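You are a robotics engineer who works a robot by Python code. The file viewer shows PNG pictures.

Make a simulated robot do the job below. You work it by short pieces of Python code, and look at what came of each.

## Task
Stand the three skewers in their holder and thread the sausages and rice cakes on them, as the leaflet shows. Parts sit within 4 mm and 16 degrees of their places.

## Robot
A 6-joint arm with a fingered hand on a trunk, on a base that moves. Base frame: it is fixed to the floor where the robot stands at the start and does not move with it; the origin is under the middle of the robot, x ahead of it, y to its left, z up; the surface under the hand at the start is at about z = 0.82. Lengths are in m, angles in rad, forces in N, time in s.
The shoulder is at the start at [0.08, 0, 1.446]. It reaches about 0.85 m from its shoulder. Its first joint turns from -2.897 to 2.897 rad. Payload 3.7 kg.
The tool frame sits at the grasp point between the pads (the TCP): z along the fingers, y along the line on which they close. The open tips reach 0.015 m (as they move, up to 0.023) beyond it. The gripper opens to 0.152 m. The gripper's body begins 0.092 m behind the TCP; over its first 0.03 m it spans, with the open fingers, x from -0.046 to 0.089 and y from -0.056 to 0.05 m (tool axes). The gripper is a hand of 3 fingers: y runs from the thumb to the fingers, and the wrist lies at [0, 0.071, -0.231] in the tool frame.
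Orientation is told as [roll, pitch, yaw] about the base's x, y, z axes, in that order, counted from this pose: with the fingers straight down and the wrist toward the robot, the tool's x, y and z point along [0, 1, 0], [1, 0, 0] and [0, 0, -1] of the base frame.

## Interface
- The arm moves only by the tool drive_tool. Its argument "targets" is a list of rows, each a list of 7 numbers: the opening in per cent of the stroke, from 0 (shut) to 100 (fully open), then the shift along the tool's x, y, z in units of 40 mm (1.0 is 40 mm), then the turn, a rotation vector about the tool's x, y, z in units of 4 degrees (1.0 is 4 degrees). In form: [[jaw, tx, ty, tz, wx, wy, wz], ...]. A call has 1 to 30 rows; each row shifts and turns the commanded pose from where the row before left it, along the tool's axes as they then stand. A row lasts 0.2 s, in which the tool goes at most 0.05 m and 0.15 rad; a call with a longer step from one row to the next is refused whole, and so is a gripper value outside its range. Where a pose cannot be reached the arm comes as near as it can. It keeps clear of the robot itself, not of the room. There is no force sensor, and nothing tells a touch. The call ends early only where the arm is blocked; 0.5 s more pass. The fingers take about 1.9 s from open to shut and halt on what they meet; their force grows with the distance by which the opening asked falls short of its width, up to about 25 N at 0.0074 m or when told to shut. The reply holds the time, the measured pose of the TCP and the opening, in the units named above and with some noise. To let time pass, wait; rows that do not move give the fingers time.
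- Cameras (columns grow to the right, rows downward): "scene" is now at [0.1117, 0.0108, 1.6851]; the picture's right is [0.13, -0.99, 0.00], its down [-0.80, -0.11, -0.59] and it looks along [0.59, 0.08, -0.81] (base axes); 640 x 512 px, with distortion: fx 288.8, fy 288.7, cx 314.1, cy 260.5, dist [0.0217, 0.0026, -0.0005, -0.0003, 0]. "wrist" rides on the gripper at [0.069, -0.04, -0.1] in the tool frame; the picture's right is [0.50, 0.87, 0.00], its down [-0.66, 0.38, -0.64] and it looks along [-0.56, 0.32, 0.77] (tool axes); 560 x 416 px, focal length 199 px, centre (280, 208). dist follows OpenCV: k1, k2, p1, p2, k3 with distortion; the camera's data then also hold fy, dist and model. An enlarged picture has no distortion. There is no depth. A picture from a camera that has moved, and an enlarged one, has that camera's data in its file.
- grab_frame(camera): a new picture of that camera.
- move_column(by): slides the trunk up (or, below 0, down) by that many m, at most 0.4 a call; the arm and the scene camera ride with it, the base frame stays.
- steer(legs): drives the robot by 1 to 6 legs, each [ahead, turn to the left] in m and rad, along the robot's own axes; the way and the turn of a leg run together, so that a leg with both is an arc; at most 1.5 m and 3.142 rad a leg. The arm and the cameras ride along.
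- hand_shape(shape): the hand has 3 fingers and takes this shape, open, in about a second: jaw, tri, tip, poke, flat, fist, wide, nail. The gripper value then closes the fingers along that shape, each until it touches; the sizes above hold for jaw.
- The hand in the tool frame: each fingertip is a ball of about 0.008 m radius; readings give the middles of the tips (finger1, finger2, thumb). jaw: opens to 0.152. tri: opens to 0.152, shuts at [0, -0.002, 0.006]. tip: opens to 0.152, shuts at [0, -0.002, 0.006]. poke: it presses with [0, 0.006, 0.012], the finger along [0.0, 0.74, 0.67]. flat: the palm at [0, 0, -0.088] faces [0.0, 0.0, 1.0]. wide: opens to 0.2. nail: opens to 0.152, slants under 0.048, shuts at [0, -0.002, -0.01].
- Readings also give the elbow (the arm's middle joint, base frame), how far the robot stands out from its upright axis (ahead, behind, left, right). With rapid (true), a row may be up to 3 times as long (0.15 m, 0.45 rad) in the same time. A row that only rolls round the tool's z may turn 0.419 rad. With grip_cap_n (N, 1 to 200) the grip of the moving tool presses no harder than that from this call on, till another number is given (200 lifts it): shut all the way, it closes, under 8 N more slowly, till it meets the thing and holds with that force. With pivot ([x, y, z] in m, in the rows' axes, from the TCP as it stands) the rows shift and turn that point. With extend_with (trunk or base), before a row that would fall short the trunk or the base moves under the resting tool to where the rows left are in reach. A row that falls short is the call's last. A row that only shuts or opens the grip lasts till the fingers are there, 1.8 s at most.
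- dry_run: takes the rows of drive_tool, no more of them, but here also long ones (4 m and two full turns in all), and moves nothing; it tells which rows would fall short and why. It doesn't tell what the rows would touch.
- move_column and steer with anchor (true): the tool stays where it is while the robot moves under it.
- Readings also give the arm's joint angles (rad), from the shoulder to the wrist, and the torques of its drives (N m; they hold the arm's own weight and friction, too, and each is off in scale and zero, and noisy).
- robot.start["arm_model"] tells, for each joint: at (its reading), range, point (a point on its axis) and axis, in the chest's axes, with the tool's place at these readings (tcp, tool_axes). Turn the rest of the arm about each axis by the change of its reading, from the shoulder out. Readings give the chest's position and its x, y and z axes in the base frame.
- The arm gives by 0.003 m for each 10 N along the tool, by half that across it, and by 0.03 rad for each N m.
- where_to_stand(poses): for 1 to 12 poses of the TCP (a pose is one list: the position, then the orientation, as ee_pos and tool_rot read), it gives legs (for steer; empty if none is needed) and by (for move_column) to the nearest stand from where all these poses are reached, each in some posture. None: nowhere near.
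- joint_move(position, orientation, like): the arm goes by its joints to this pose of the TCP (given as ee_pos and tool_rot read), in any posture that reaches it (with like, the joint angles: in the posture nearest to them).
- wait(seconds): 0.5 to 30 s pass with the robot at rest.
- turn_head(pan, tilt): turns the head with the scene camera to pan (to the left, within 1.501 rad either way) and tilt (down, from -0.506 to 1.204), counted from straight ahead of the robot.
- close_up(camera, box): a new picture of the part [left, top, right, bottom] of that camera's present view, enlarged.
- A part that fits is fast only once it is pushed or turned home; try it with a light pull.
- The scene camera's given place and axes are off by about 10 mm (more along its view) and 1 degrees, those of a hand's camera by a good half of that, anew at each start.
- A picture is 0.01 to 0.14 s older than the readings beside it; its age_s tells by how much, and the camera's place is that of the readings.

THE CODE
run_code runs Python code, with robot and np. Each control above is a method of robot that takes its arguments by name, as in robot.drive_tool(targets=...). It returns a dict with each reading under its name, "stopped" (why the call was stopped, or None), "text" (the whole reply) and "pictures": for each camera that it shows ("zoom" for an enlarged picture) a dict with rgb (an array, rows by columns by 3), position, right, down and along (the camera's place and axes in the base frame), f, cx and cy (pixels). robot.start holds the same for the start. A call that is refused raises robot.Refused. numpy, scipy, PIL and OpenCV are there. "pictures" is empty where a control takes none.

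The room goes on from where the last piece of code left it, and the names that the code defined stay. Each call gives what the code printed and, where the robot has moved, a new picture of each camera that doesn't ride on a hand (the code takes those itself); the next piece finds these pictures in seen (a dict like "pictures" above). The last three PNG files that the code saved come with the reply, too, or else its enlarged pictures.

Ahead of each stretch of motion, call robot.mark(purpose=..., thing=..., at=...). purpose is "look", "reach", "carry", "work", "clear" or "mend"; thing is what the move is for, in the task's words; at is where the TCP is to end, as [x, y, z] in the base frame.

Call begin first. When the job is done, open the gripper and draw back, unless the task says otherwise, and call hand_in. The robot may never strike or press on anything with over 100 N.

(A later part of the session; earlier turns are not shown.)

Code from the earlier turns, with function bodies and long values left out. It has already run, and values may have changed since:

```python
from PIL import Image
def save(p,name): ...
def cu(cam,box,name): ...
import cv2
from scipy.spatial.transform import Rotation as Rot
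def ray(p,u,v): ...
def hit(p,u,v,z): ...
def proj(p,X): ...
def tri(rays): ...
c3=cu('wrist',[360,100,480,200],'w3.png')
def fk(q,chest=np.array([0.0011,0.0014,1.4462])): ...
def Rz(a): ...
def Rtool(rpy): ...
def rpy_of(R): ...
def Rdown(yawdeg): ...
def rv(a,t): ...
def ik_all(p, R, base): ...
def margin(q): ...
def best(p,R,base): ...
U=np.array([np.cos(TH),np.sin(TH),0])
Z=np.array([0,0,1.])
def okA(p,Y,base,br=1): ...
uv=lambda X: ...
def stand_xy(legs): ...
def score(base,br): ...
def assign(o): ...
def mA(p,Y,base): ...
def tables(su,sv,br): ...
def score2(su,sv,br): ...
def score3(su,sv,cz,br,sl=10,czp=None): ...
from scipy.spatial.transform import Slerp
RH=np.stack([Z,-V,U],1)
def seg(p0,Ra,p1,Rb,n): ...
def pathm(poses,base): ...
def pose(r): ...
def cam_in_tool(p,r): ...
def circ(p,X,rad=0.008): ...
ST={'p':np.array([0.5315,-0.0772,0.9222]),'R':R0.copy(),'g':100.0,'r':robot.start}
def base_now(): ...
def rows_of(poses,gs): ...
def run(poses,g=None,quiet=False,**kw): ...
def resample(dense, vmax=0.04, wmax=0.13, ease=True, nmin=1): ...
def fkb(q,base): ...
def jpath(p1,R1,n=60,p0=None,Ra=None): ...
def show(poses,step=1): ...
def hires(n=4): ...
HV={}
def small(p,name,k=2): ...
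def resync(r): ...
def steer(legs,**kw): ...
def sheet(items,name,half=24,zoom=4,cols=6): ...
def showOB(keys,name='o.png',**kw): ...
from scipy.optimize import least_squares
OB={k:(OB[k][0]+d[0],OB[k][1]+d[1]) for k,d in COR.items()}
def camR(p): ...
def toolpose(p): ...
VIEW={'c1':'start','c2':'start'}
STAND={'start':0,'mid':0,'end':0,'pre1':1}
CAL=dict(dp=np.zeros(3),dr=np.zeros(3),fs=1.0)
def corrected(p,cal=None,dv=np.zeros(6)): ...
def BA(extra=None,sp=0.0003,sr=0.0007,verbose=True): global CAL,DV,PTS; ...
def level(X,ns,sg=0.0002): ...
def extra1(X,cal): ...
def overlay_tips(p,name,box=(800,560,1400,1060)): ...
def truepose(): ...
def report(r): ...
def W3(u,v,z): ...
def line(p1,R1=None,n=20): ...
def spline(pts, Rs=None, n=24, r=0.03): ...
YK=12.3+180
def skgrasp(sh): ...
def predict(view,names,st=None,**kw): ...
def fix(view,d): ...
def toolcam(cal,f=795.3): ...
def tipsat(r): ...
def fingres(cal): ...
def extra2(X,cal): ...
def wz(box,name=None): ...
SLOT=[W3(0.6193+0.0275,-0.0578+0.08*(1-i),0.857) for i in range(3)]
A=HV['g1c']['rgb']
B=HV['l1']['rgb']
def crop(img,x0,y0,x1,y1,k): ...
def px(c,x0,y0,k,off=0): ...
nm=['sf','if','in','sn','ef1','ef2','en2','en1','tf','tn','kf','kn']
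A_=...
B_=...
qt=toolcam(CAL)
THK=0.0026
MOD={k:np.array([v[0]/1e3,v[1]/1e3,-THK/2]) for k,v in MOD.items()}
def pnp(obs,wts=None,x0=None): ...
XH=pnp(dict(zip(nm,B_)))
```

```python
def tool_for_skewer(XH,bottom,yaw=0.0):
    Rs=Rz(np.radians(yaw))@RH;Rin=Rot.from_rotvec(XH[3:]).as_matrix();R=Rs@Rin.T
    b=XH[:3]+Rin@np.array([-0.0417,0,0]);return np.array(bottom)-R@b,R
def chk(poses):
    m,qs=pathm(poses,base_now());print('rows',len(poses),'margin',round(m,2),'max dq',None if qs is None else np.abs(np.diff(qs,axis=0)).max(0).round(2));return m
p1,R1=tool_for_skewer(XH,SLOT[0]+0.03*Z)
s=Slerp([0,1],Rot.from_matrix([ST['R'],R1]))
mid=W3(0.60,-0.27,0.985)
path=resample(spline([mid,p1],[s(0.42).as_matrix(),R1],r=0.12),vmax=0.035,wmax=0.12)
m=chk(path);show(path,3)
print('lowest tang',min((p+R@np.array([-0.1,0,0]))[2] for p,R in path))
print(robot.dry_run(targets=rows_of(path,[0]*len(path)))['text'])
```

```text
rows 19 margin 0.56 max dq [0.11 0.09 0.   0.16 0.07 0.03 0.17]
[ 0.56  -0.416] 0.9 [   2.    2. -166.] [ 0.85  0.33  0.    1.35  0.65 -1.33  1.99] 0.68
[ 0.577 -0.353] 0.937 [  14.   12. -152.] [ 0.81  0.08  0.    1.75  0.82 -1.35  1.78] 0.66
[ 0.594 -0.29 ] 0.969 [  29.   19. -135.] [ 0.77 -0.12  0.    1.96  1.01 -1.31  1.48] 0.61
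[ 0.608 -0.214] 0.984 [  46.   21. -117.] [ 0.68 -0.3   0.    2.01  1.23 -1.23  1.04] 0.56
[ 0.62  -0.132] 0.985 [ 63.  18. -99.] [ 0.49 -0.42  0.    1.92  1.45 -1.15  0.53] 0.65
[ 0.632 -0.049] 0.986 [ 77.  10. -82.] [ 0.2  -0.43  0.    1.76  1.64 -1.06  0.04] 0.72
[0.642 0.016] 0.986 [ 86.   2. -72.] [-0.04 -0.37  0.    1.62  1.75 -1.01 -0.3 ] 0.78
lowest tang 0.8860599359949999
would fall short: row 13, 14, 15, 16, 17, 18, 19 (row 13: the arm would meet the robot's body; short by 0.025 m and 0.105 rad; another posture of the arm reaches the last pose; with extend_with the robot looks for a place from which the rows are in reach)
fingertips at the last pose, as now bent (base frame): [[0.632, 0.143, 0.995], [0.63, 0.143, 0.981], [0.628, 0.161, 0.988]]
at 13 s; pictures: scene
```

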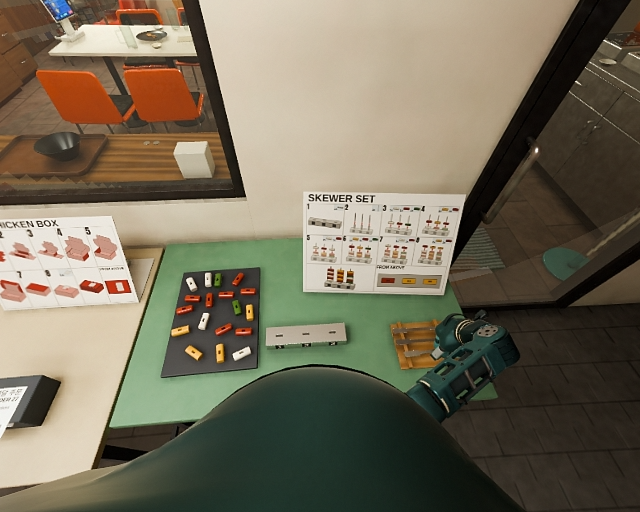

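```python
for i in (10,11,12,13): print(i+1,best(*path[i],base_now())[0].round(2),fkb(best(*path[i],base_now())[0],base_now())[2][3])
print(ST['r']['elbow'],fkb(ST['r']['joint angles'],base_now())[2][3])
bn=base_now()
for back in (0,0.03,0.05,0.08,0.1):
  for cz in (1.35,1.38,1.41,1.445,1.478):
    b=(bn[0]-back,bn[1],bn[2],cz)
    o=[]
    for i in range(3):
        q,m=best(*tool_for_skewer(XH,SLOT[i]+0.015*Z),b);o.append((fkb(q,b)[2][3][0]-b[0]).round(3) if q is not None else None)
    pk=[best(skgrasp((PTS[f's{i}f']+PTS[f's{i}n'])/2),Rdown(YK),b) for i in(1,2)]
    print(back,cz,'elbow x',[float(x) for x in o],'pick q4',[None if q is None else round(float(q[3]),2) for q,m in pk])
```

```text
11 [ 0.63 -0.35  0.    1.99  1.31 -1.21  0.87] [0.2145 0.0493 1.1128]
12 [ 0.57 -0.39  0.    1.96  1.38 -1.18  0.7 ] [0.2008 0.0517 1.1163]
13 [ 0.49 -0.42  0.    1.92  1.45 -1.15  0.53] [0.1895 0.0495 1.119 ]
14 [ 0.41 -0.43  0.    1.87  1.52 -1.12  0.36] [0.1812 0.043  1.1205]
[0.3921, -0.1191, 1.1438] [ 0.3899 -0.1232  1.1426]
0 1.35 elbow x [-0.034, 0.004, 0.058] pick q4 [1.29, 1.17]
0 1.38 elbow x [-0.028, 0.009, 0.061] pick q4 [1.18, 1.04]
0 1.41 elbow x [-0.018, 0.016, 0.068] pick q4 [1.04, 0.88]
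0 1.445 elbow x [-0.004, 0.03, 0.079] pick q4 [0.83, 0.61]
0 1.478 elbow x [0.015, 0.047, 0.094] pick q4 [0.5, None]
0.03 1.35 elbow x [-0.005, 0.027, 0.076] pick q4 [1.16, 1.0]
0.03 1.38 elbow x [0.0, 0.032, 0.079] pick q4 [1.03, 0.85]
0.03 1.41 elbow x [0.009, 0.039, 0.086] pick q4 [0.87, 0.63]
0.03 1.445 elbow x [0.023, 0.053, 0.098] pick q4 [0.58, None]
0.03 1.478 elbow x [0.042, 0.071, 0.116] pick q4 [None, None]
0.05 1.35 elbow x [0.014, 0.044, 0.089] pick q4 [1.05, 0.86]
0.05 1.38 elbow x [0.019, 0.048, 0.093] pick q4 [0.91, 0.67]
0.05 1.41 elbow x [0.028, 0.056, 0.1] pick q4 [0.72, None]
0.05 1.445 elbow x [0.042, 0.07, 0.113] pick q4 [None, None]
0.05 1.478 elbow x [0.061, 0.089, 0.132] pick q4 [None, None]
0.08 1.35 elbow x [0.044, 0.071, 0.112] pick q4 [0.85, 0.54]
0.08 1.38 elbow x [0.048, 0.075, 0.116] pick q4 [0.66, None]
0.08 1.41 elbow x [0.056, 0.083, 0.124] pick q4 [None, None]
0.08 1.445 elbow x [0.071, 0.097, 0.138] pick q4 [None, None]
0.08 1.478 elbow x [0.091, 0.117, 0.161] pick q4 [None, None]
0.1 1.35 elbow x [0.063, 0.089, 0.128] pick q4 [0.67, None]
0.1 1.38 elbow x [0.068, 0.093, 0.132] pick q4 [None, None]
0.1 1.41 elbow x [0.076, 0.102, 0.141] pick q4 [None, None]
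0.1 1.445 elbow x [0.091, 0.116, 0.157] pick q4 [None, None]
0.1 1.478 elbow x [0.112, 0.138, 0.183] pick q4 [None, None]
at 13 s; pictures: none, as the robot has not moved
```

```python
def elbx(poses):
    b=base_now();return np.array([(Rz(-b[2])@(fkb(best(p,R,b)[0],b)[2][3]-[b[0],b[1],0]))[0] for p,R in poses])
p1,R1=tool_for_skewer(XH,SLOT[0]+0.012*Z)
s=Slerp([0,1],Rot.from_matrix([ST['R'],R1]))
path=resample(spline([W3(0.625,-0.27,0.965),W3(0.685,-0.09,0.978),W3(0.672,0.0,0.974),p1],[s(0.38).as_matrix(),s(0.78).as_matrix(),s(0.97).as_matrix(),R1],r=0.07),vmax=0.035,wmax=0.12)
m=chk(path);print(elbx(path))
Rin=Rot.from_rotvec(XH[3:]).as_matrix();bt=XH[:3]+Rin@np.array([-0.0417,0,0])
print([ (p+R@bt)[2].round(3) for p,R in path])
low=[(p1-Z*h,R1) for h in(0.02,0.04,0.05)]
print(robot.dry_run(targets=rows_of(path+low,[0]*(len(path)+3)))['text'])
```

```text
rows 20 margin 0.64 max dq [0.07 0.09 0.   0.15 0.08 0.05 0.17]
[ 0.1769  0.1602  0.1439  0.1281  0.1125  0.0974  0.0823  0.0674  0.0529  0.04    0.0293  0.0216  0.0171  0.0153  0.0144  0.0135  0.013   0.0127  0.0034
 -0.002 ]
[np.float64(0.885), np.float64(0.889), np.float64(0.893), np.float64(0.897), np.float64(0.9), np.float64(0.903), np.float64(0.906), np.float64(0.905), np.float64(0.902), np.float64(0.898), np.float64(0.895), np.float64(0.892), np.float64(0.889), np.float64(0.887), np.float64(0.884), np.float64(0.881), np.float64(0.878), np.float64(0.875), np.float64(0.871), np.float64(0.869)]
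every row is in reach
fingertips at the last pose, as now bent (base frame): [[0.632, 0.143, 0.926], [0.63, 0.143, 0.912], [0.628, 0.161, 0.92]]
at 13 s; pictures: scene
```

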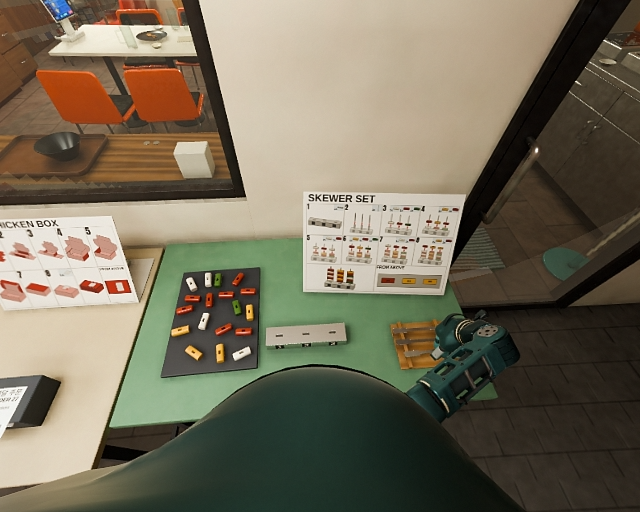

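```python
run(resample([(ST['p'],ST['R'])]+path[:16],vmax=0.035,wmax=0.12))
HV['h1']=hires();small(HV['h1'],'a.png')
```

```text
t 17.0 stop None uvz [ 0.6797 -0.0613] 0.9788 err uvz mm [-0.4  0.5  2.2] rot err [0.23 0.02 0.24] gap 0.009 chest 1.445
  q [0.14, -0.302, 0.0, 1.674, 1.632, -0.965, 0.133] tips [[0.0072, 0.0046, 0.0055], [-0.0079, 0.0049, 0.0034], [0.0001, -0.0155, 0.0072]]
at 17 s; pictures: scene, a.png
```

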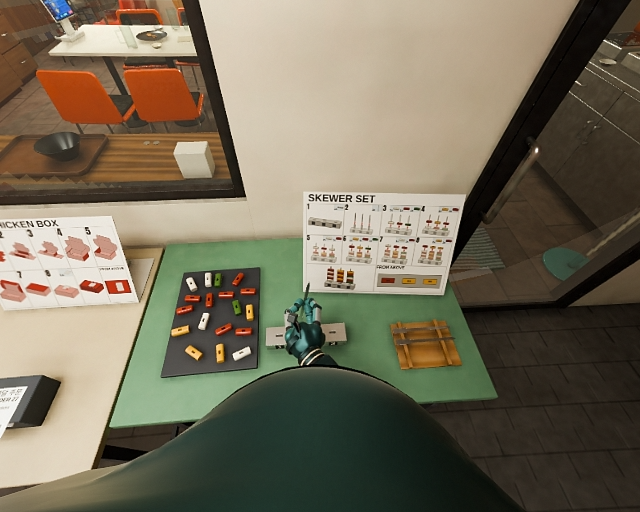

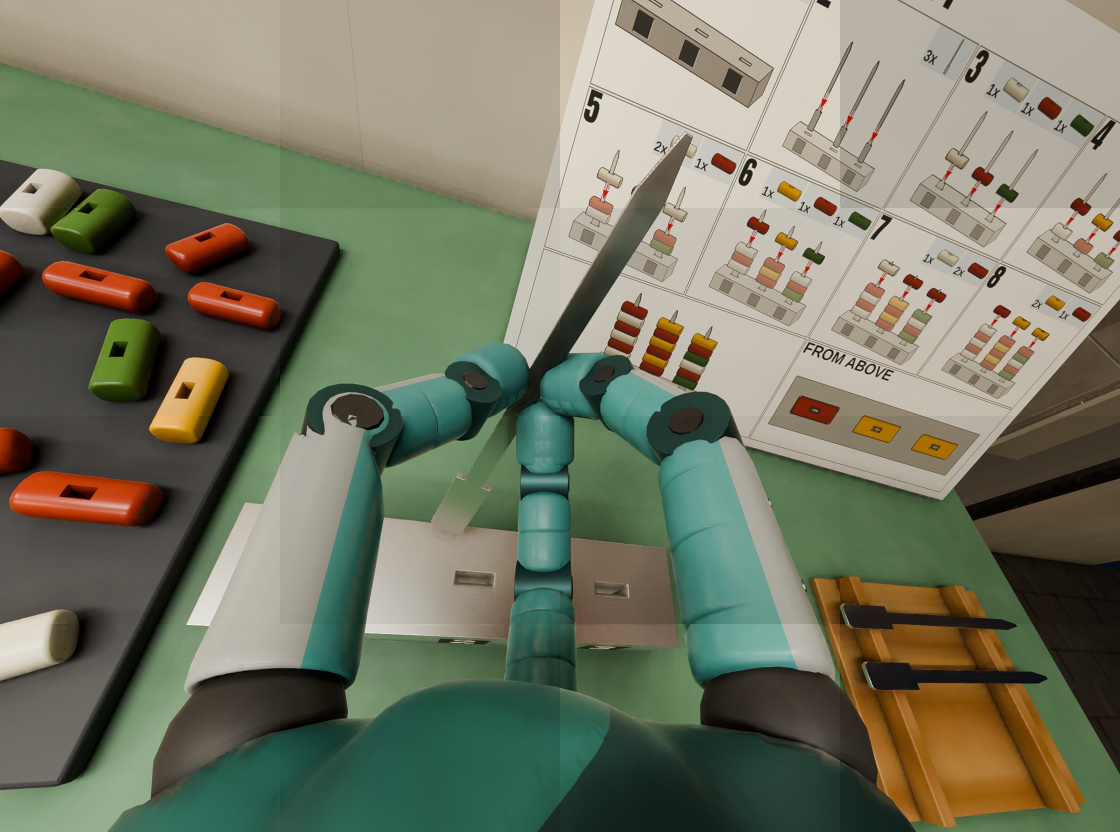

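```python
STAND['h1']=1
add={('h1','o2FL'):(912,1139),('h1','o2FR'):(988,1146),('h1','o2NL'):(907,1168),('h1','o2NR'):(986,1175),
('h1','o3FL'):(1190,1163),('h1','o3FR'):(1256,1169),('h1','o3NL'):(1191,1190),('h1','o3NR'):(1259,1196),
('h1','hFL'):(490,1005),('h1','hNL'):(374,1250),('h1','hFR'):(1335,1096),('h1','hNR'):(1357,1294),
('h1','bFL'):(1631,1157),('h1','tip2'):(2031,1250),('h1','tip1'):(2093,1356),('h1','s2f'):(1771,1213),('h1','s1f'):(1821,1326),
('c2','o2FL'):(501,176),('c2','o2FR'):(371,318),('c2','o2NL'):(470,159),('c2','o2NR'):(342,302),('c3','hNR'):(124,357)}
HV['c3']=dict(c3,r=robot.start);VIEW['c3']='start'
OB.update(add);showOB(list(add))
Image.fromarray(np.hstack([crop(HV['h1']['rgb'],840,930,1000,1090,4),crop(HV['h1']['rgb'],1250,250,1410,410,4)])).save('a.png')
```

```text
at 17 s; pictures: o.png, a.png
```

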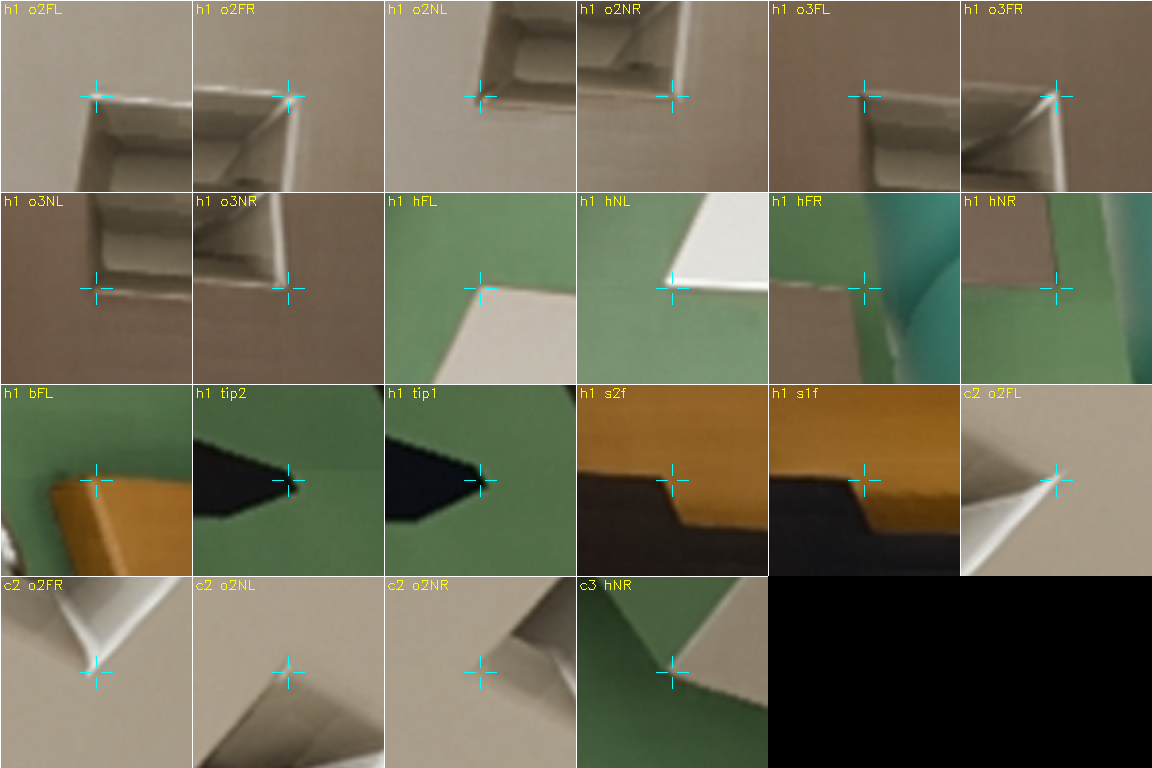

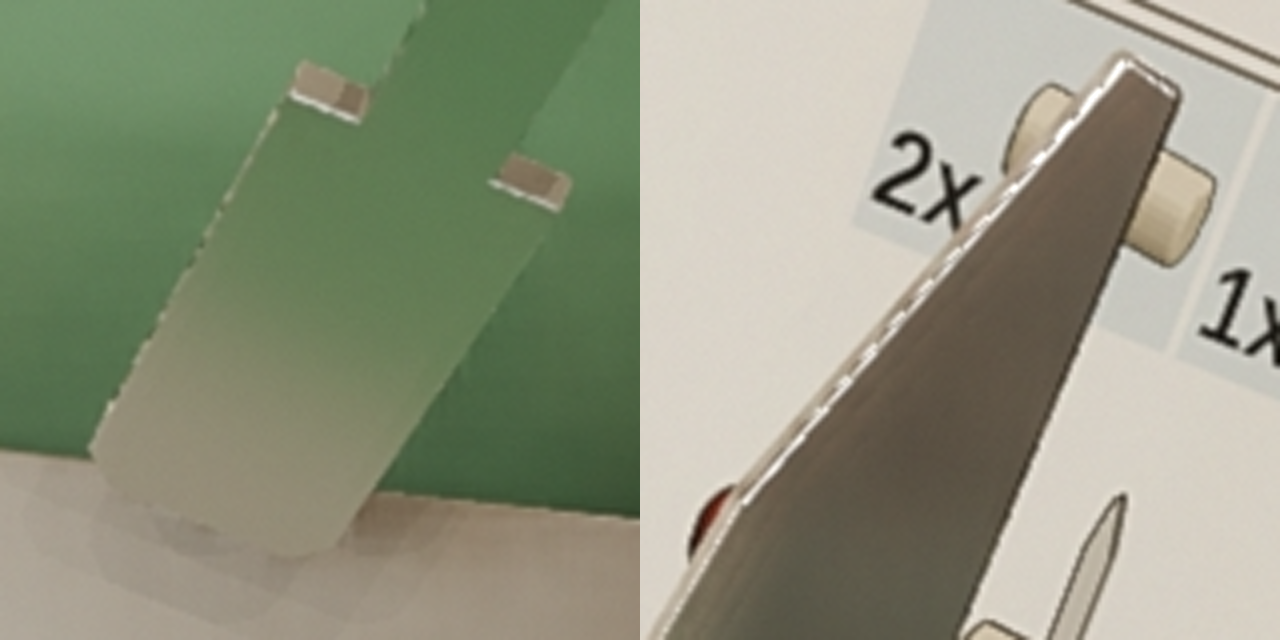

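```python
fix('h1',{'o2FL':(-2,0),'o2FR':(4,2),'o2NL':(-3,4),'o2NR':(4,3),'o3FL':(-2,0),'o3NL':(-4,2),'o3NR':(-4,-1),'hFL':(1,-1),'hNL':(-5,-3),'hFR':(-12,0),'hNR':(2,0),'bFL':(-2,-3),'tip2':(4,0),'tip1':(2,-2),'s2f':(-10,-4),'s1f':(-12,-2)})
fix('c2',{'o2FR':(-4,0),'o2NL':(0,-2)})
OB[('end','hNL')]=(79,1116.5)
def extra3(X,cal): return extra2(X,cal)+level(X,[n for n in X if n[0] in 'oh'],0.0002)
BA(extra3,0.0005,0.001)
q=corrected(HV['h1'],None,DV['h1']);ZH=PTS['o2FL'][2]
for n in ['o3FL','o3FR','o3NL','o3NR','hFL','hFR']: print(n,uv(hit(q,*OB[('h1',n)],ZH)))
ob={n:px(c,840,930,4) for n,c in dict(sf=(289,97),sn=(559,211),ef1=(90,450),ef2=(105,484),en1=(335,545),**{'if':(359,122),'in':(491,183)}).items()}
ob.update({n:px(c,1250,250,4,640) for n,c in dict(tf=(1130,60),tn=(1176,98),kf=(742,505)).items()})
XH=pnp(ob)
```

```text
('g1', 'tip0') [0.1 2.6]
('g1', 'bNR') [ 0.4 -3.6]
('g1c', 'bNR') [0.6 3.6]
rms 0.7165600266684737
dp mm [ 7.6201  0.7338 -5.1142] +- [0.4636 0.3227 0.5423] dr deg [-0.5326  0.3421  0.1441] +- [0.0648 0.0558 0.0679] fs 0.9991264144142783 stands [[ 0.4752  0.2134 -0.3076 -0.4432]]
end [ 0.06 -0.13 -0.22 -0.15  0.13 -0.41]
g1 [-0.44  0.7   0.6  -0.12 -0.24 -0.18]
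g1c [ 0.12 -0.01 -0.19 -0.2   0.32 -0.3 ]
h1 [-0.48 -0.11 -0.08 -0.25  0.22 -0.36]
mid [-0.28 -0.35  0.13  0.34  0.09 -0.43]
pre1 [ 1.21 -0.47 -0.44  0.17 -0.15  0.77]
start [ 0.17  0.49  0.25 -0.03  0.04  0.38]
bFL [ 0.6764 -0.3264] 0.8256
bNL [ 0.5372 -0.3283] 0.8254
bNR [ 0.54   -0.5074] 0.8255
hNL [0.62   0.0622] 0.8562
hNR [ 0.621  -0.1763] 0.8562
l2BL [ 0.6202 -0.0438] 0.825
l2BR [ 0.6202 -0.0697] 0.8251
l2TL [ 0.6202 -0.0438] 0.8507
l2TR [ 0.6202 -0.0697] 0.8507
o2FL [ 0.6521 -0.0462] 0.8562
o2FR [ 0.652  -0.0673] 0.8562
o2NL [ 0.6446 -0.0463] 0.8562
o2NR [ 0.6445 -0.0673] 0.8563
s0f [ 0.5703 -0.3693] 0.8422
s0n [ 0.5546 -0.3696] 0.8422
s1f [ 0.6197 -0.3683] 0.8422
s1n [ 0.6041 -0.3685] 0.842
s2f [ 0.6563 -0.3668] 0.8422
s2n [ 0.6406 -0.3671] 0.8422
tip0 [ 0.5644 -0.5095] 0.8422
tip1 [ 0.6142 -0.5083] 0.8422
tip2 [ 0.6508 -0.5073] 0.8421
o3FL [ 0.6519 -0.1264]
o3FR [ 0.6519 -0.1477]
o3NL [ 0.6444 -0.1263]
o3NR [ 0.6445 -0.1477]
hFL [0.6748 0.0627]
hFR [ 0.6764 -0.1767]
pos mm [-56.5805  -3.9558   7.0391] rot deg [-6.8135  2.5484 -2.1019] rms 0.38 sd [0.0478 0.0437 0.0752] [0.4391 0.1404 0.042 ]
at 17 s; pictures: none, as the robot has not moved
```

```python
OB.pop(('g1c','bNR'))
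ZH=0.8562
SLOT=[W3(0.6481,0.0233,ZH),W3(0.6483,-0.0568,ZH),W3(0.6484,-0.137,ZH)]
ST['p']=ST['p']+W3(0.0002,0.0006,0.002)
p1,R1=tool_for_skewer(XH,SLOT[0]+0.007*Z,0.2)
path=resample(spline([W3(0.668,0.0,0.973),p1],[Slerp([0,1],Rot.from_matrix([ST['R'],R1]))(0.85).as_matrix(),R1],r=0.03),vmax=0.025,wmax=0.1)
chk(path);print(elbx(path));d=robot.dry_run(targets=rows_of(path,[0]*len(path)))['text'];print(d)
if 'every row' in d:
    run(path);HV['i1']=hires();small(HV['i1'],'a.png')
    Image.fromarray(crop(HV['i1']['rgb'],800,920,1040,1140,4)).save('b.png')
```

```text
rows 6 margin 0.81 max dq [0.04 0.02 0.   0.05 0.05 0.03 0.13]
[0.0122 0.0124 0.0141 0.0157 0.0083 0.0058]
every row is in reach
fingertips at the last pose, as now bent (base frame): [[0.634, 0.144, 0.968], [0.632, 0.143, 0.953], [0.629, 0.162, 0.962]]
t 18.7 stop None uvz [0.6434 0.0171] 0.9615 err uvz mm [-0.8  0.5 -0. ] rot err [-0.07  0.18  0.05] gap 0.009 chest 1.445
  q [-0.033, -0.325, 0.0, 1.461, 1.833, -1.045, -0.445] tips [[0.0072, 0.0046, 0.0055], [-0.0079, 0.0049, 0.0034], [0.0001, -0.0155, 0.0072]]
at 19 s; pictures: scene, a.png, b.png
```

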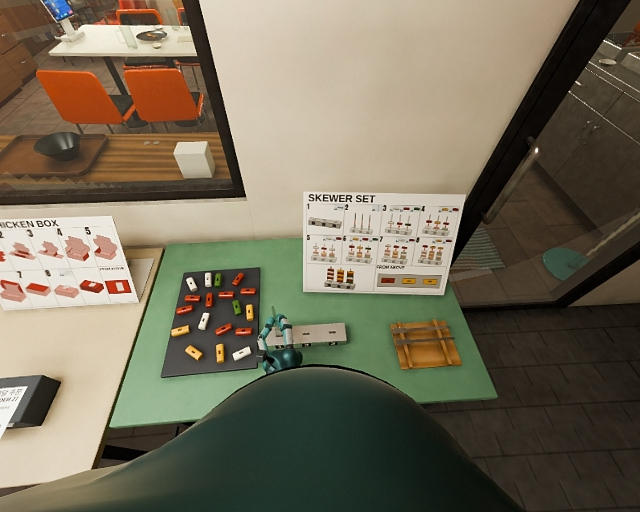

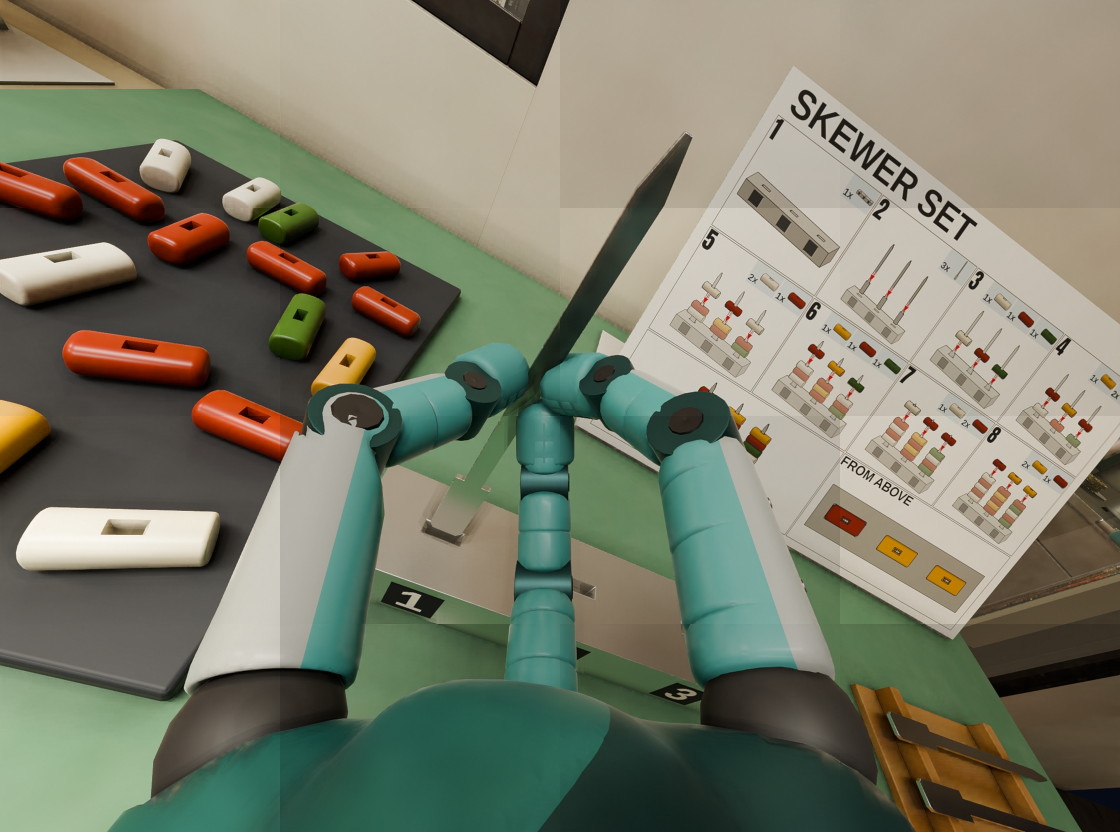

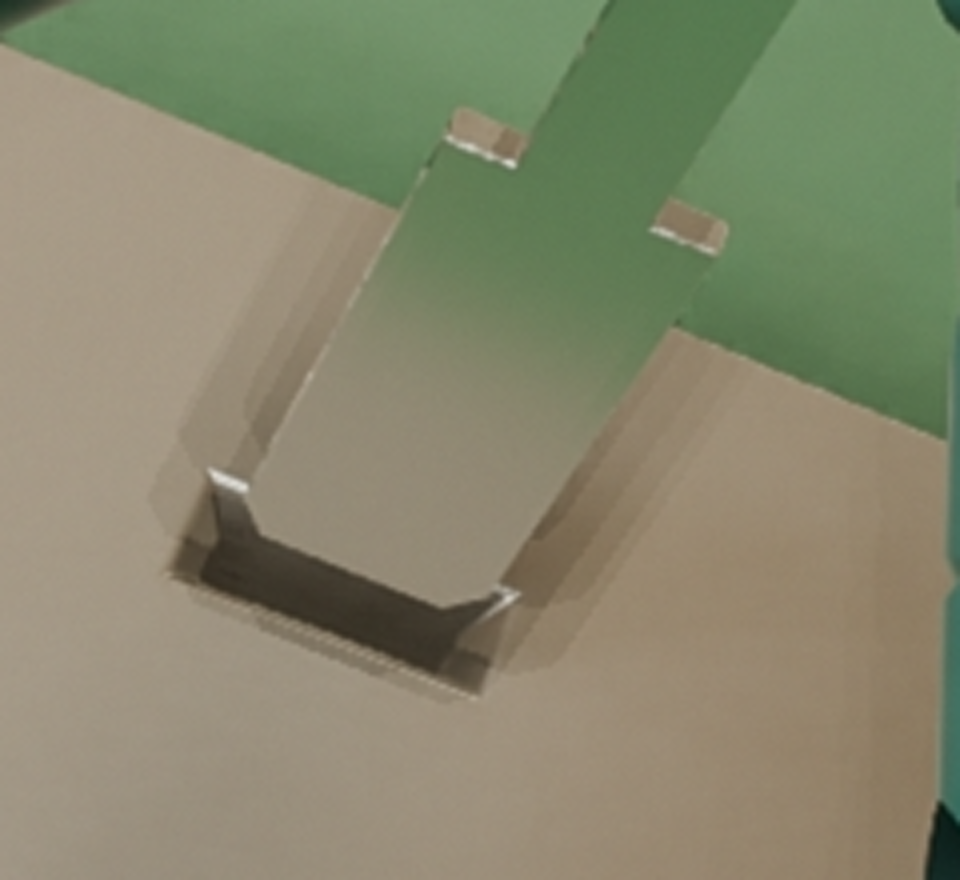

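```python
def slot_offset(view,corners,XH):
    q=corrected(HV[view]);t,R=toolpose(HV[view]);C=np.array([hit(q,*c,ZH) for c in corners]);print('corners',[uv(c) for c in C])
    Rin=Rot.from_rotvec(XH[3:]).as_matrix();b=t+R@(XH[:3]+Rin@np.array([-0.0417,0,0]));ax=R@Rin[:,0]
    d=C.mean(0)-b;print('foot',uv(b),b[2],'slot-foot uvz mm',np.r_[uv(d),d[2]]*1000,'axis uv',uv(ax));return d
ob={n:px(c,800,920,4) for n,c in dict(sf=(446,140),sn=(717,254),ef1=(247,493),ef2=(258,532),en2=(444,608),en1=(494,589),**{'if':(517,166),'in':(650,228)}).items()}
ob.update({n:px(c,1250,250,4,640) for n,c in dict(tf=(1130,60),tn=(1176,98),kf=(742,505)).items()})
XH=pnp(ob)
d=slot_offset('i1',[px(c,800,920,4) for c in[(210,471),(519,595),(168,573),(479,697)]],XH)
```

```text
pos mm [-56.5979  -4.0089   6.7638] rot deg [-7.02    2.1969 -2.0293] rms 0.64 sd [0.0478 0.0412 0.074 ] [0.4103 0.1285 0.0379]
corners [array([0.6517, 0.0339]), array([0.6517, 0.0126]), array([0.6442, 0.0336]), array([0.644 , 0.0129])]
foot [0.6464 0.0238] 0.863173362079706 slot-foot uvz mm [ 1.5379 -0.5431 -6.9734] axis uv [ 0.0097 -0.0003]
at 19 s; pictures: none, as the robot has not moved
```

```python
p=ST['p']+np.r_[d[:2],0]
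run([(p-Z*h,ST['R']) for h in(0.001,0.005,0.010,0.017,0.025,0.031,0.034)])
def tang(name):
    p=wz([200,230,260,275],name);return p
a=tang('a.png');print(ST['r']['joint torques'])
```

```text
t 20.6 stop None uvz [0.6449 0.0149] 0.9257 err uvz mm [-0.9 -1.2 -1.8] rot err [-0.01  0.17  0.04] gap 0.009 chest 1.445
  q [-0.026, -0.251, 0.0, 1.246, 1.902, -1.094, -0.597] tips [[0.0072, 0.0046, 0.0055], [-0.0088, 0.0041, 0.0047], [0.0001, -0.0155, 0.0072]]
[-0.58, 1.6, 0.01, 4.63, 0.66, -0.66, -0.24]
at 21 s; pictures: scene, a.png
```

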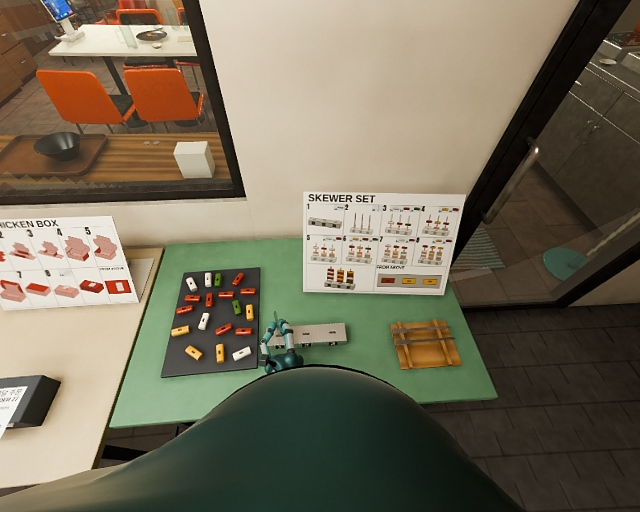

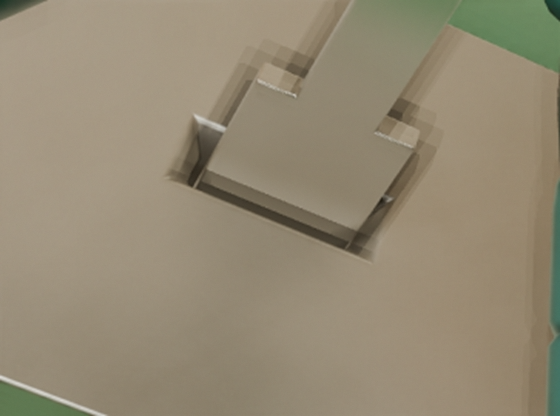

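```python
p=ST['p'].copy()
run([(p-Z*h,ST['R']) for h in(0.002,0.004)])
a=tang('a.png');print(ST['r']['joint torques'])
def shoulder(p,sf,sn):
    # shoulder place, from the two marked corners, on the slot's plane
    q=corrected(p);out=[]
    for c in(sf,sn):
        o,d=ray(q,*c);s=(0.6481-THK/2-o@U)/(d@U);X=o+s*d;out.append(np.r_[uv(X),X[2]])
    return np.mean(out,0)
```

```text
t 21.5 stop None uvz [0.6445 0.0159] 0.9233 err uvz mm [-1.2 -0.2 -0.2] rot err [0.01 0.06 0.11] gap 0.0089 chest 1.4462
  q [-0.028, -0.243, 0.0, 1.22, 1.911, -1.098, -0.616] tips [[0.0072, 0.0046, 0.0055], [-0.0088, 0.0041, 0.0047], [0.0001, -0.0155, 0.0072]]
[-0.77, 1.8, -0.47, 3.47, 0.5, -0.17, -0.03]
at 21 s; pictures: scene, a.png
```

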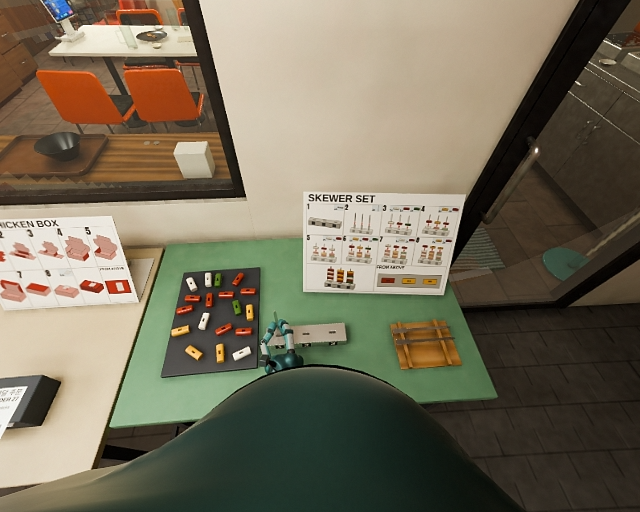

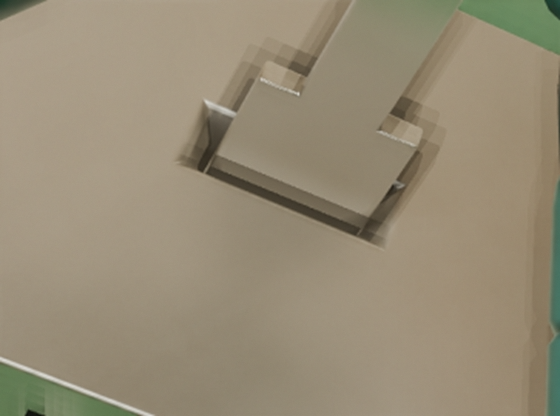

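```python
print(shoulder(a,(261,80),(418,147)))
p=ST['p'].copy()
run([(p-Z*h,ST['R']) for h in(0.0025,)])
a=tang('a.png');print(ST['r']['joint torques'])
```

```text
[0.6468 0.0225 0.8667]
t 22.2 stop None uvz [0.6463 0.016 ] 0.9236 err uvz mm [ 0.5 -0.   2.6] rot err [-0.02 -0.07  0.1 ] gap 0.0085 chest 1.4462
  q [-0.028, -0.237, 0.0, 1.208, 1.916, -1.101, -0.625] tips [[0.0072, 0.0046, 0.0055], [-0.0069, 0.0041, 0.0042], [0.0001, -0.0155, 0.0072]]
[-0.4, 0.36, -0.3, 2.18, 0.02, 0.06, 0.25]
at 22 s; pictures: scene, a.png
```

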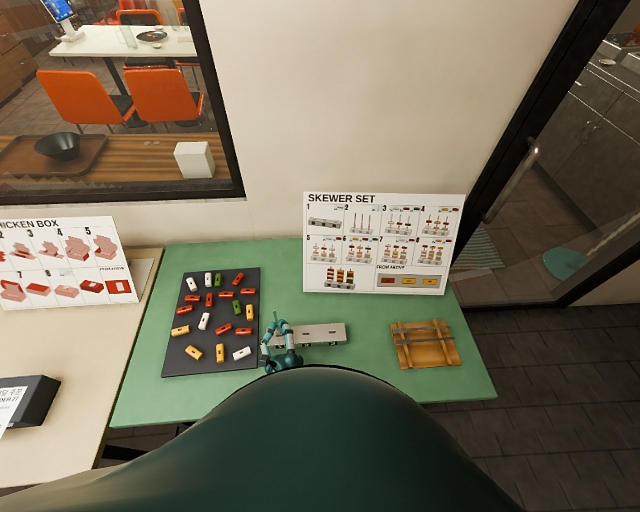

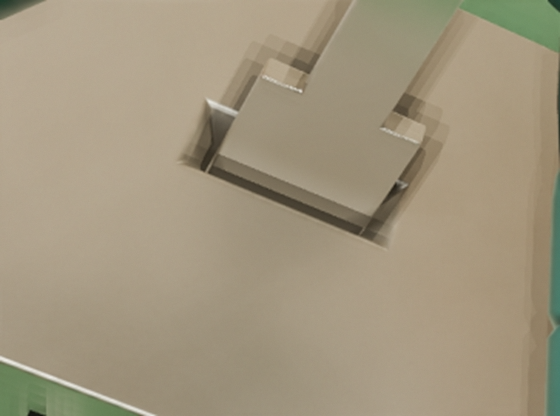

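```python
def add_open(path,g0,g1,k=0):
    return [g1]*len(path)
robot.mark(purpose='clear',thing='first skewer',at=(ST['p']-0.022*U).tolist())
p=ST['p']+0.002*Z;R=ST['R']
G=skgrasp((PTS['s1f']+PTS['s1n'])/2);G[2]=0.8468;YK=192.5
back=p-0.024*R[:,2]+0.003*Z
sv=dict(ST);ST['p']=back
s=Slerp([0,1],Rot.from_matrix([R,Rdown(YK)]))
path=resample(spline([W3(0.622,-0.07,0.938),W3(0.61,-0.27,0.95),G+0.07*Z,G+0.022*Z],[s(0.12).as_matrix(),s(0.6).as_matrix(),Rdown(YK),Rdown(YK)],r=0.05),vmax=0.04,wmax=0.135)
ST.update(sv)
full=[(p,R),(p,R),(p-0.008*R[:,2],R),(p-0.018*R[:,2]+0.002*Z,R),(back,R)]
chk(full+path);print(elbx(full+path));d=robot.dry_run(targets=rows_of(full+path,[20]*len(full+path)))['text'];print(d)
if 'every row' in d:
    run(full[:-1],[0,20,20,20],quiet=True)
    robot.mark(purpose='reach',thing='second skewer',at=G.tolist())
    run([full[-1]]+path,20)
    HV['g2']=hires();small(HV['g2'],'a.png');predict('g2',['tip1','s1f','s1n','s2f','s2n','bNR'],1)
```

```text
rows 24 margin 0.69 max dq [0.18 0.11 0.   0.21 0.1  0.11 0.2 ]
[0.0337 0.0337 0.0266 0.0165 0.0107 0.0058 0.002  0.0028 0.0014 0.003  0.0075 0.0149 0.0251 0.0382 0.0542 0.0725 0.0926 0.1143 0.1371 0.1608 0.1851 0.2085
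 0.2193 0.2218]
every row is in reach
fingertips at the last pose, as now bent (base frame): [[0.679, -0.303, 0.864], [0.676, -0.29, 0.865], [0.696, -0.292, 0.862]]
t 28.7 stop None uvz [ 0.6056 -0.4262] 0.8698 err uvz mm [-1.7  0.2  1. ] rot err [-0.31 -0.01 -0.01] gap 0.0297 chest 1.4462
  q [0.759, 0.503, 0.0, 0.96, 0.632, -1.11, 1.977] tips [[0.0196, 0.0119, 0.0055], [-0.0205, 0.0108, 0.0063], [-0.0001, -0.0237, 0.0059]]
at 29 s; pictures: scene, a.png, o.png
```

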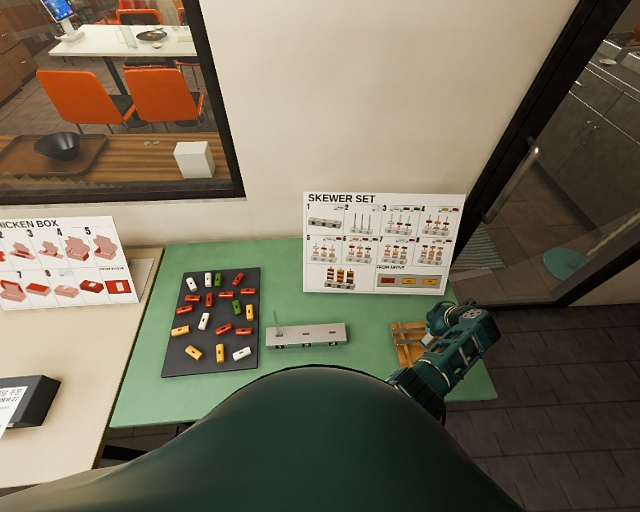

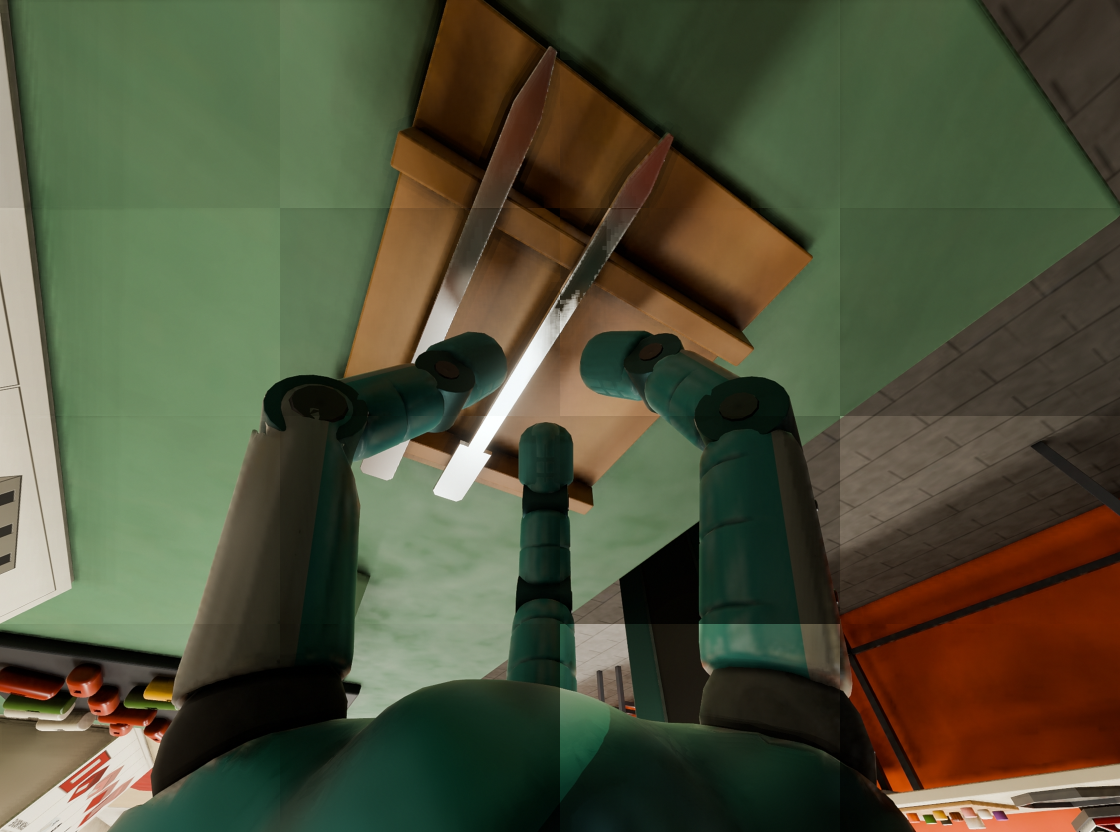

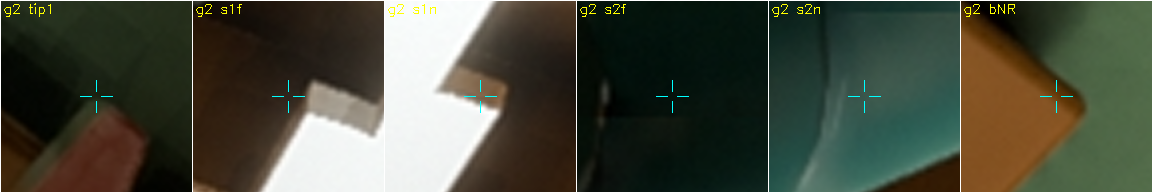

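```python
fix('g2',{'tip1':(31,26),'s1f':(20,17),'s1n':(19,15),'s2f':None,'s2n':None,'bNR':(28,14)})
def locate(view,names):
    # the tool's true place, from known points seen in this view
    def f(x): 
        q=corrected(HV[view],None,np.r_[x[:3],0,0,x[3]]);return np.r_[np.concatenate([proj(q,PTS[n])-OB[(view,n)] for n in names]),x[3]/0.002]
    s=least_squares(f,np.zeros(4),x_scale=0.001);t=toolpose(HV[view])[0]+s.x[:3];e=t-HV[view]['cmd'][0]
    print('shift mm',s.x*1000,'rms',np.sqrt(np.mean(s.fun**2)).round(2),'true-cmd uvz',np.r_[uv(e),e[2]]*1000);return e
e=locate('g2',['tip1','s1f','s1n','bNR'])
ST['p']=ST['p']+e
G=skgrasp((PTS['s1f']+PTS['s1n'])/2);G[2]=0.8468
R=Rdown(YK)
run([(G+Z*h,R) for h in(0.016,0.007,0.001,0)],20)
a=wz([220,130,340,220],'a.png')
```

```text
shift mm [ 1.2711  0.2924 -0.6719 -1.0577] rms 0.41 true-cmd uvz [-0.3738  0.2446  0.3044]
t 29.8 stop None uvz [ 0.6067 -0.4266] 0.8468 err uvz mm [-0.6 -0.2 -0. ] rot err [-0.31  0.02 -0.04] gap 0.0297 chest 1.4465
  q [0.761, 0.534, 0.0, 0.813, 0.672, -1.019, 1.897] tips [[0.0196, 0.0119, 0.0055], [-0.0205, 0.0108, 0.0063], [-0.0001, -0.0237, 0.0059]]
at 30 s; pictures: scene, a.png
```

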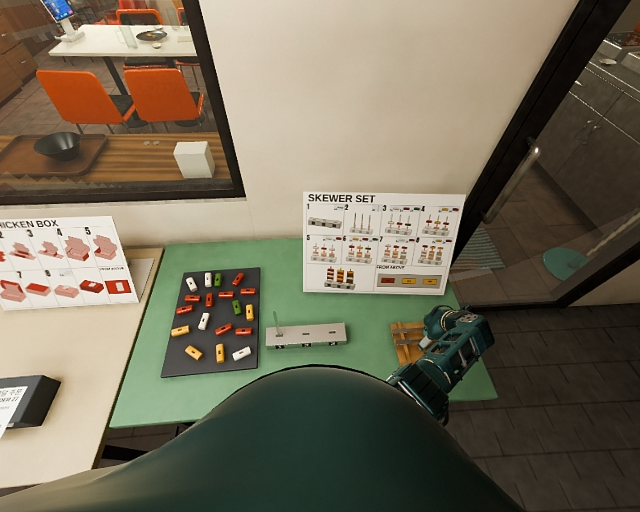

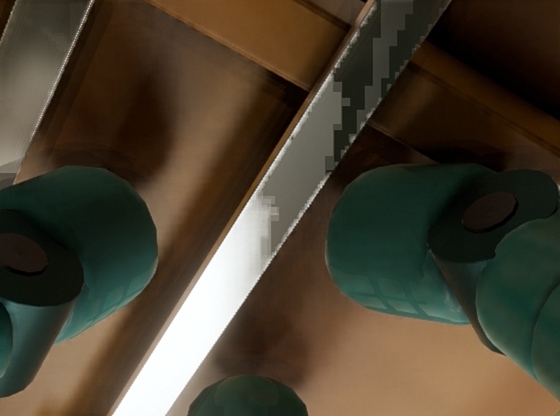

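```python
run([(G,R)],0,quiet=True)
robot.mark(purpose='carry',thing='second skewer',at=(SLOT[1]+0.067*Z).tolist())
run([(G+Z*h,R) for h in (0.004,0.012,0.026,0.042,0.05)])
def inhand(name='a.png'):
    global IH
    IH=(wz([205,228,255,278]),wz([305,55,365,115]))
    Image.fromarray(np.hstack([IH[0]['rgb'],IH[1]['rgb']])).save(name);print(IH[0]['rgb'].shape,IH[0]['f'],IH[0]['cx'],IH[0]['cy'])
inhand();a=wz([160,40,400,290],'b.png')
```

```text
t 32.6 stop None uvz [ 0.607  -0.4264] 0.8968 err uvz mm [-0.3  0.  -0. ] rot err [-0.31  0.11  0.01] gap 0.0091 chest 1.4465
  q [0.761, 0.482, 0.0, 1.101, 0.602, -1.208, 2.053] tips [[0.0062, 0.0041, 0.0048], [-0.0065, 0.0043, 0.0039], [-0.0001, -0.0161, 0.0071]]
(416, 560, 3) 1654.3 696.0 -166.4
at 33 s; pictures: scene, a.png, b.png
```

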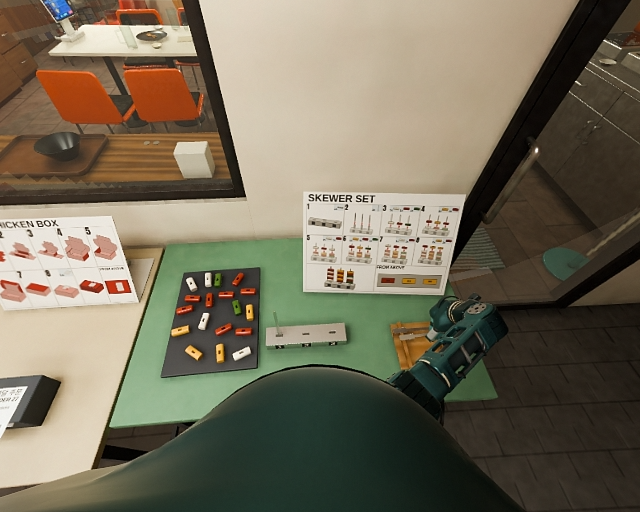

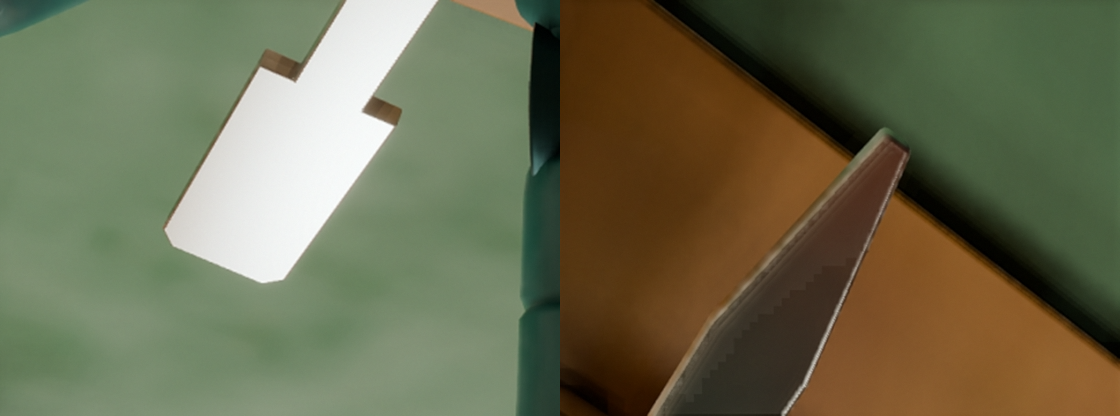

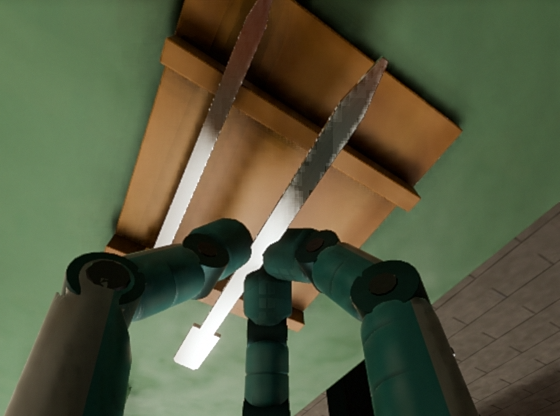

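```python
def to4(p,c): k=795.3/p['f'];return ((c[0]-p['cx']+0.5)*k+1119.5,(c[1]-p['cy']+0.5)*k+831.5)
def ih(d0,d1):
    ob={n:to4(IH[0],c) for n,c in d0.items()};ob.update({n:to4(IH[1],(c[0]-560,c[1])) for n,c in d1.items()});return pnp(ob)
XH=ih({'sf':(260,66),'if':(296,82),'in':(362,111),'sn':(396,126),'ef1':(164,230),'ef2':(171,246),'en2':(262,283),'en1':(284,279)},{'tf':(891,138),'tn':(909,152),'kf':(718,320),'kn':(805,387)})
def carry_skewer(i,h=0.012):
    p1,R1=tool_for_skewer(XH,SLOT[i]+h*Z,0.2);s=Slerp([0,1],Rot.from_matrix([ST['R'],R1]));v1=uv(p1)[1];v0=uv(ST['p'])[1]
    path=resample(spline([W3(0.645,v0+0.42*(v1-v0),0.975),W3(0.655,v1-0.03,p1[2]+0.012),p1],[s(0.48).as_matrix(),s(0.94).as_matrix(),R1],r=0.06),vmax=0.035,wmax=0.125)
    chk(path);print(elbx(path).min());Rin=Rot.from_rotvec(XH[3:]).as_matrix();bt=XH[:3]+Rin@np.array([-0.0417,0,0]);print('foot z',np.array([(p+R@bt)[2] for p,R in path]).round(3))
    d=robot.dry_run(targets=rows_of(path,[0]*len(path)))['text'];print(d)
    if 'every row' in d: run(path)
carry_skewer(1)
inhand();a=wz([0,0,560,416],'b.png')
```

```text
pos mm [-58.557   -4.4658  11.1415] rot deg [-6.835   6.2799 -1.5574] rms 0.43 sd [0.0586 0.0456 0.0944] [0.4094 0.132  0.0446]
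rows 18 margin 0.58 max dq [0.05 0.1  0.   0.16 0.08 0.03 0.17]
0.02874664951467022
foot z [0.883 0.886 0.889 0.892 0.895 0.897 0.9   0.902 0.901 0.898 0.893 0.889 0.886 0.884 0.882 0.879 0.872 0.868]
every row is in reach
fingertips at the last pose, as now bent (base frame): [[0.651, 0.065, 0.974], [0.649, 0.064, 0.961], [0.646, 0.084, 0.968]]
t 36.7 stop None uvz [ 0.6444 -0.0639] 0.9668 err uvz mm [ 0.  -0.1 -2.3] rot err [-0.24 -0.13  0.12] gap 0.0095 chest 1.4465
  q [0.417, -0.264, 0.0, 1.508, 1.552, -1.431, -0.23] tips [[0.0062, 0.0041, 0.0048], [-0.0082, 0.0036, 0.0042], [-0.0006, -0.0154, 0.0061]]
(416, 560, 3) 1654.3 696.0 -166.4
at 37 s; pictures: scene, a.png, b.png
```

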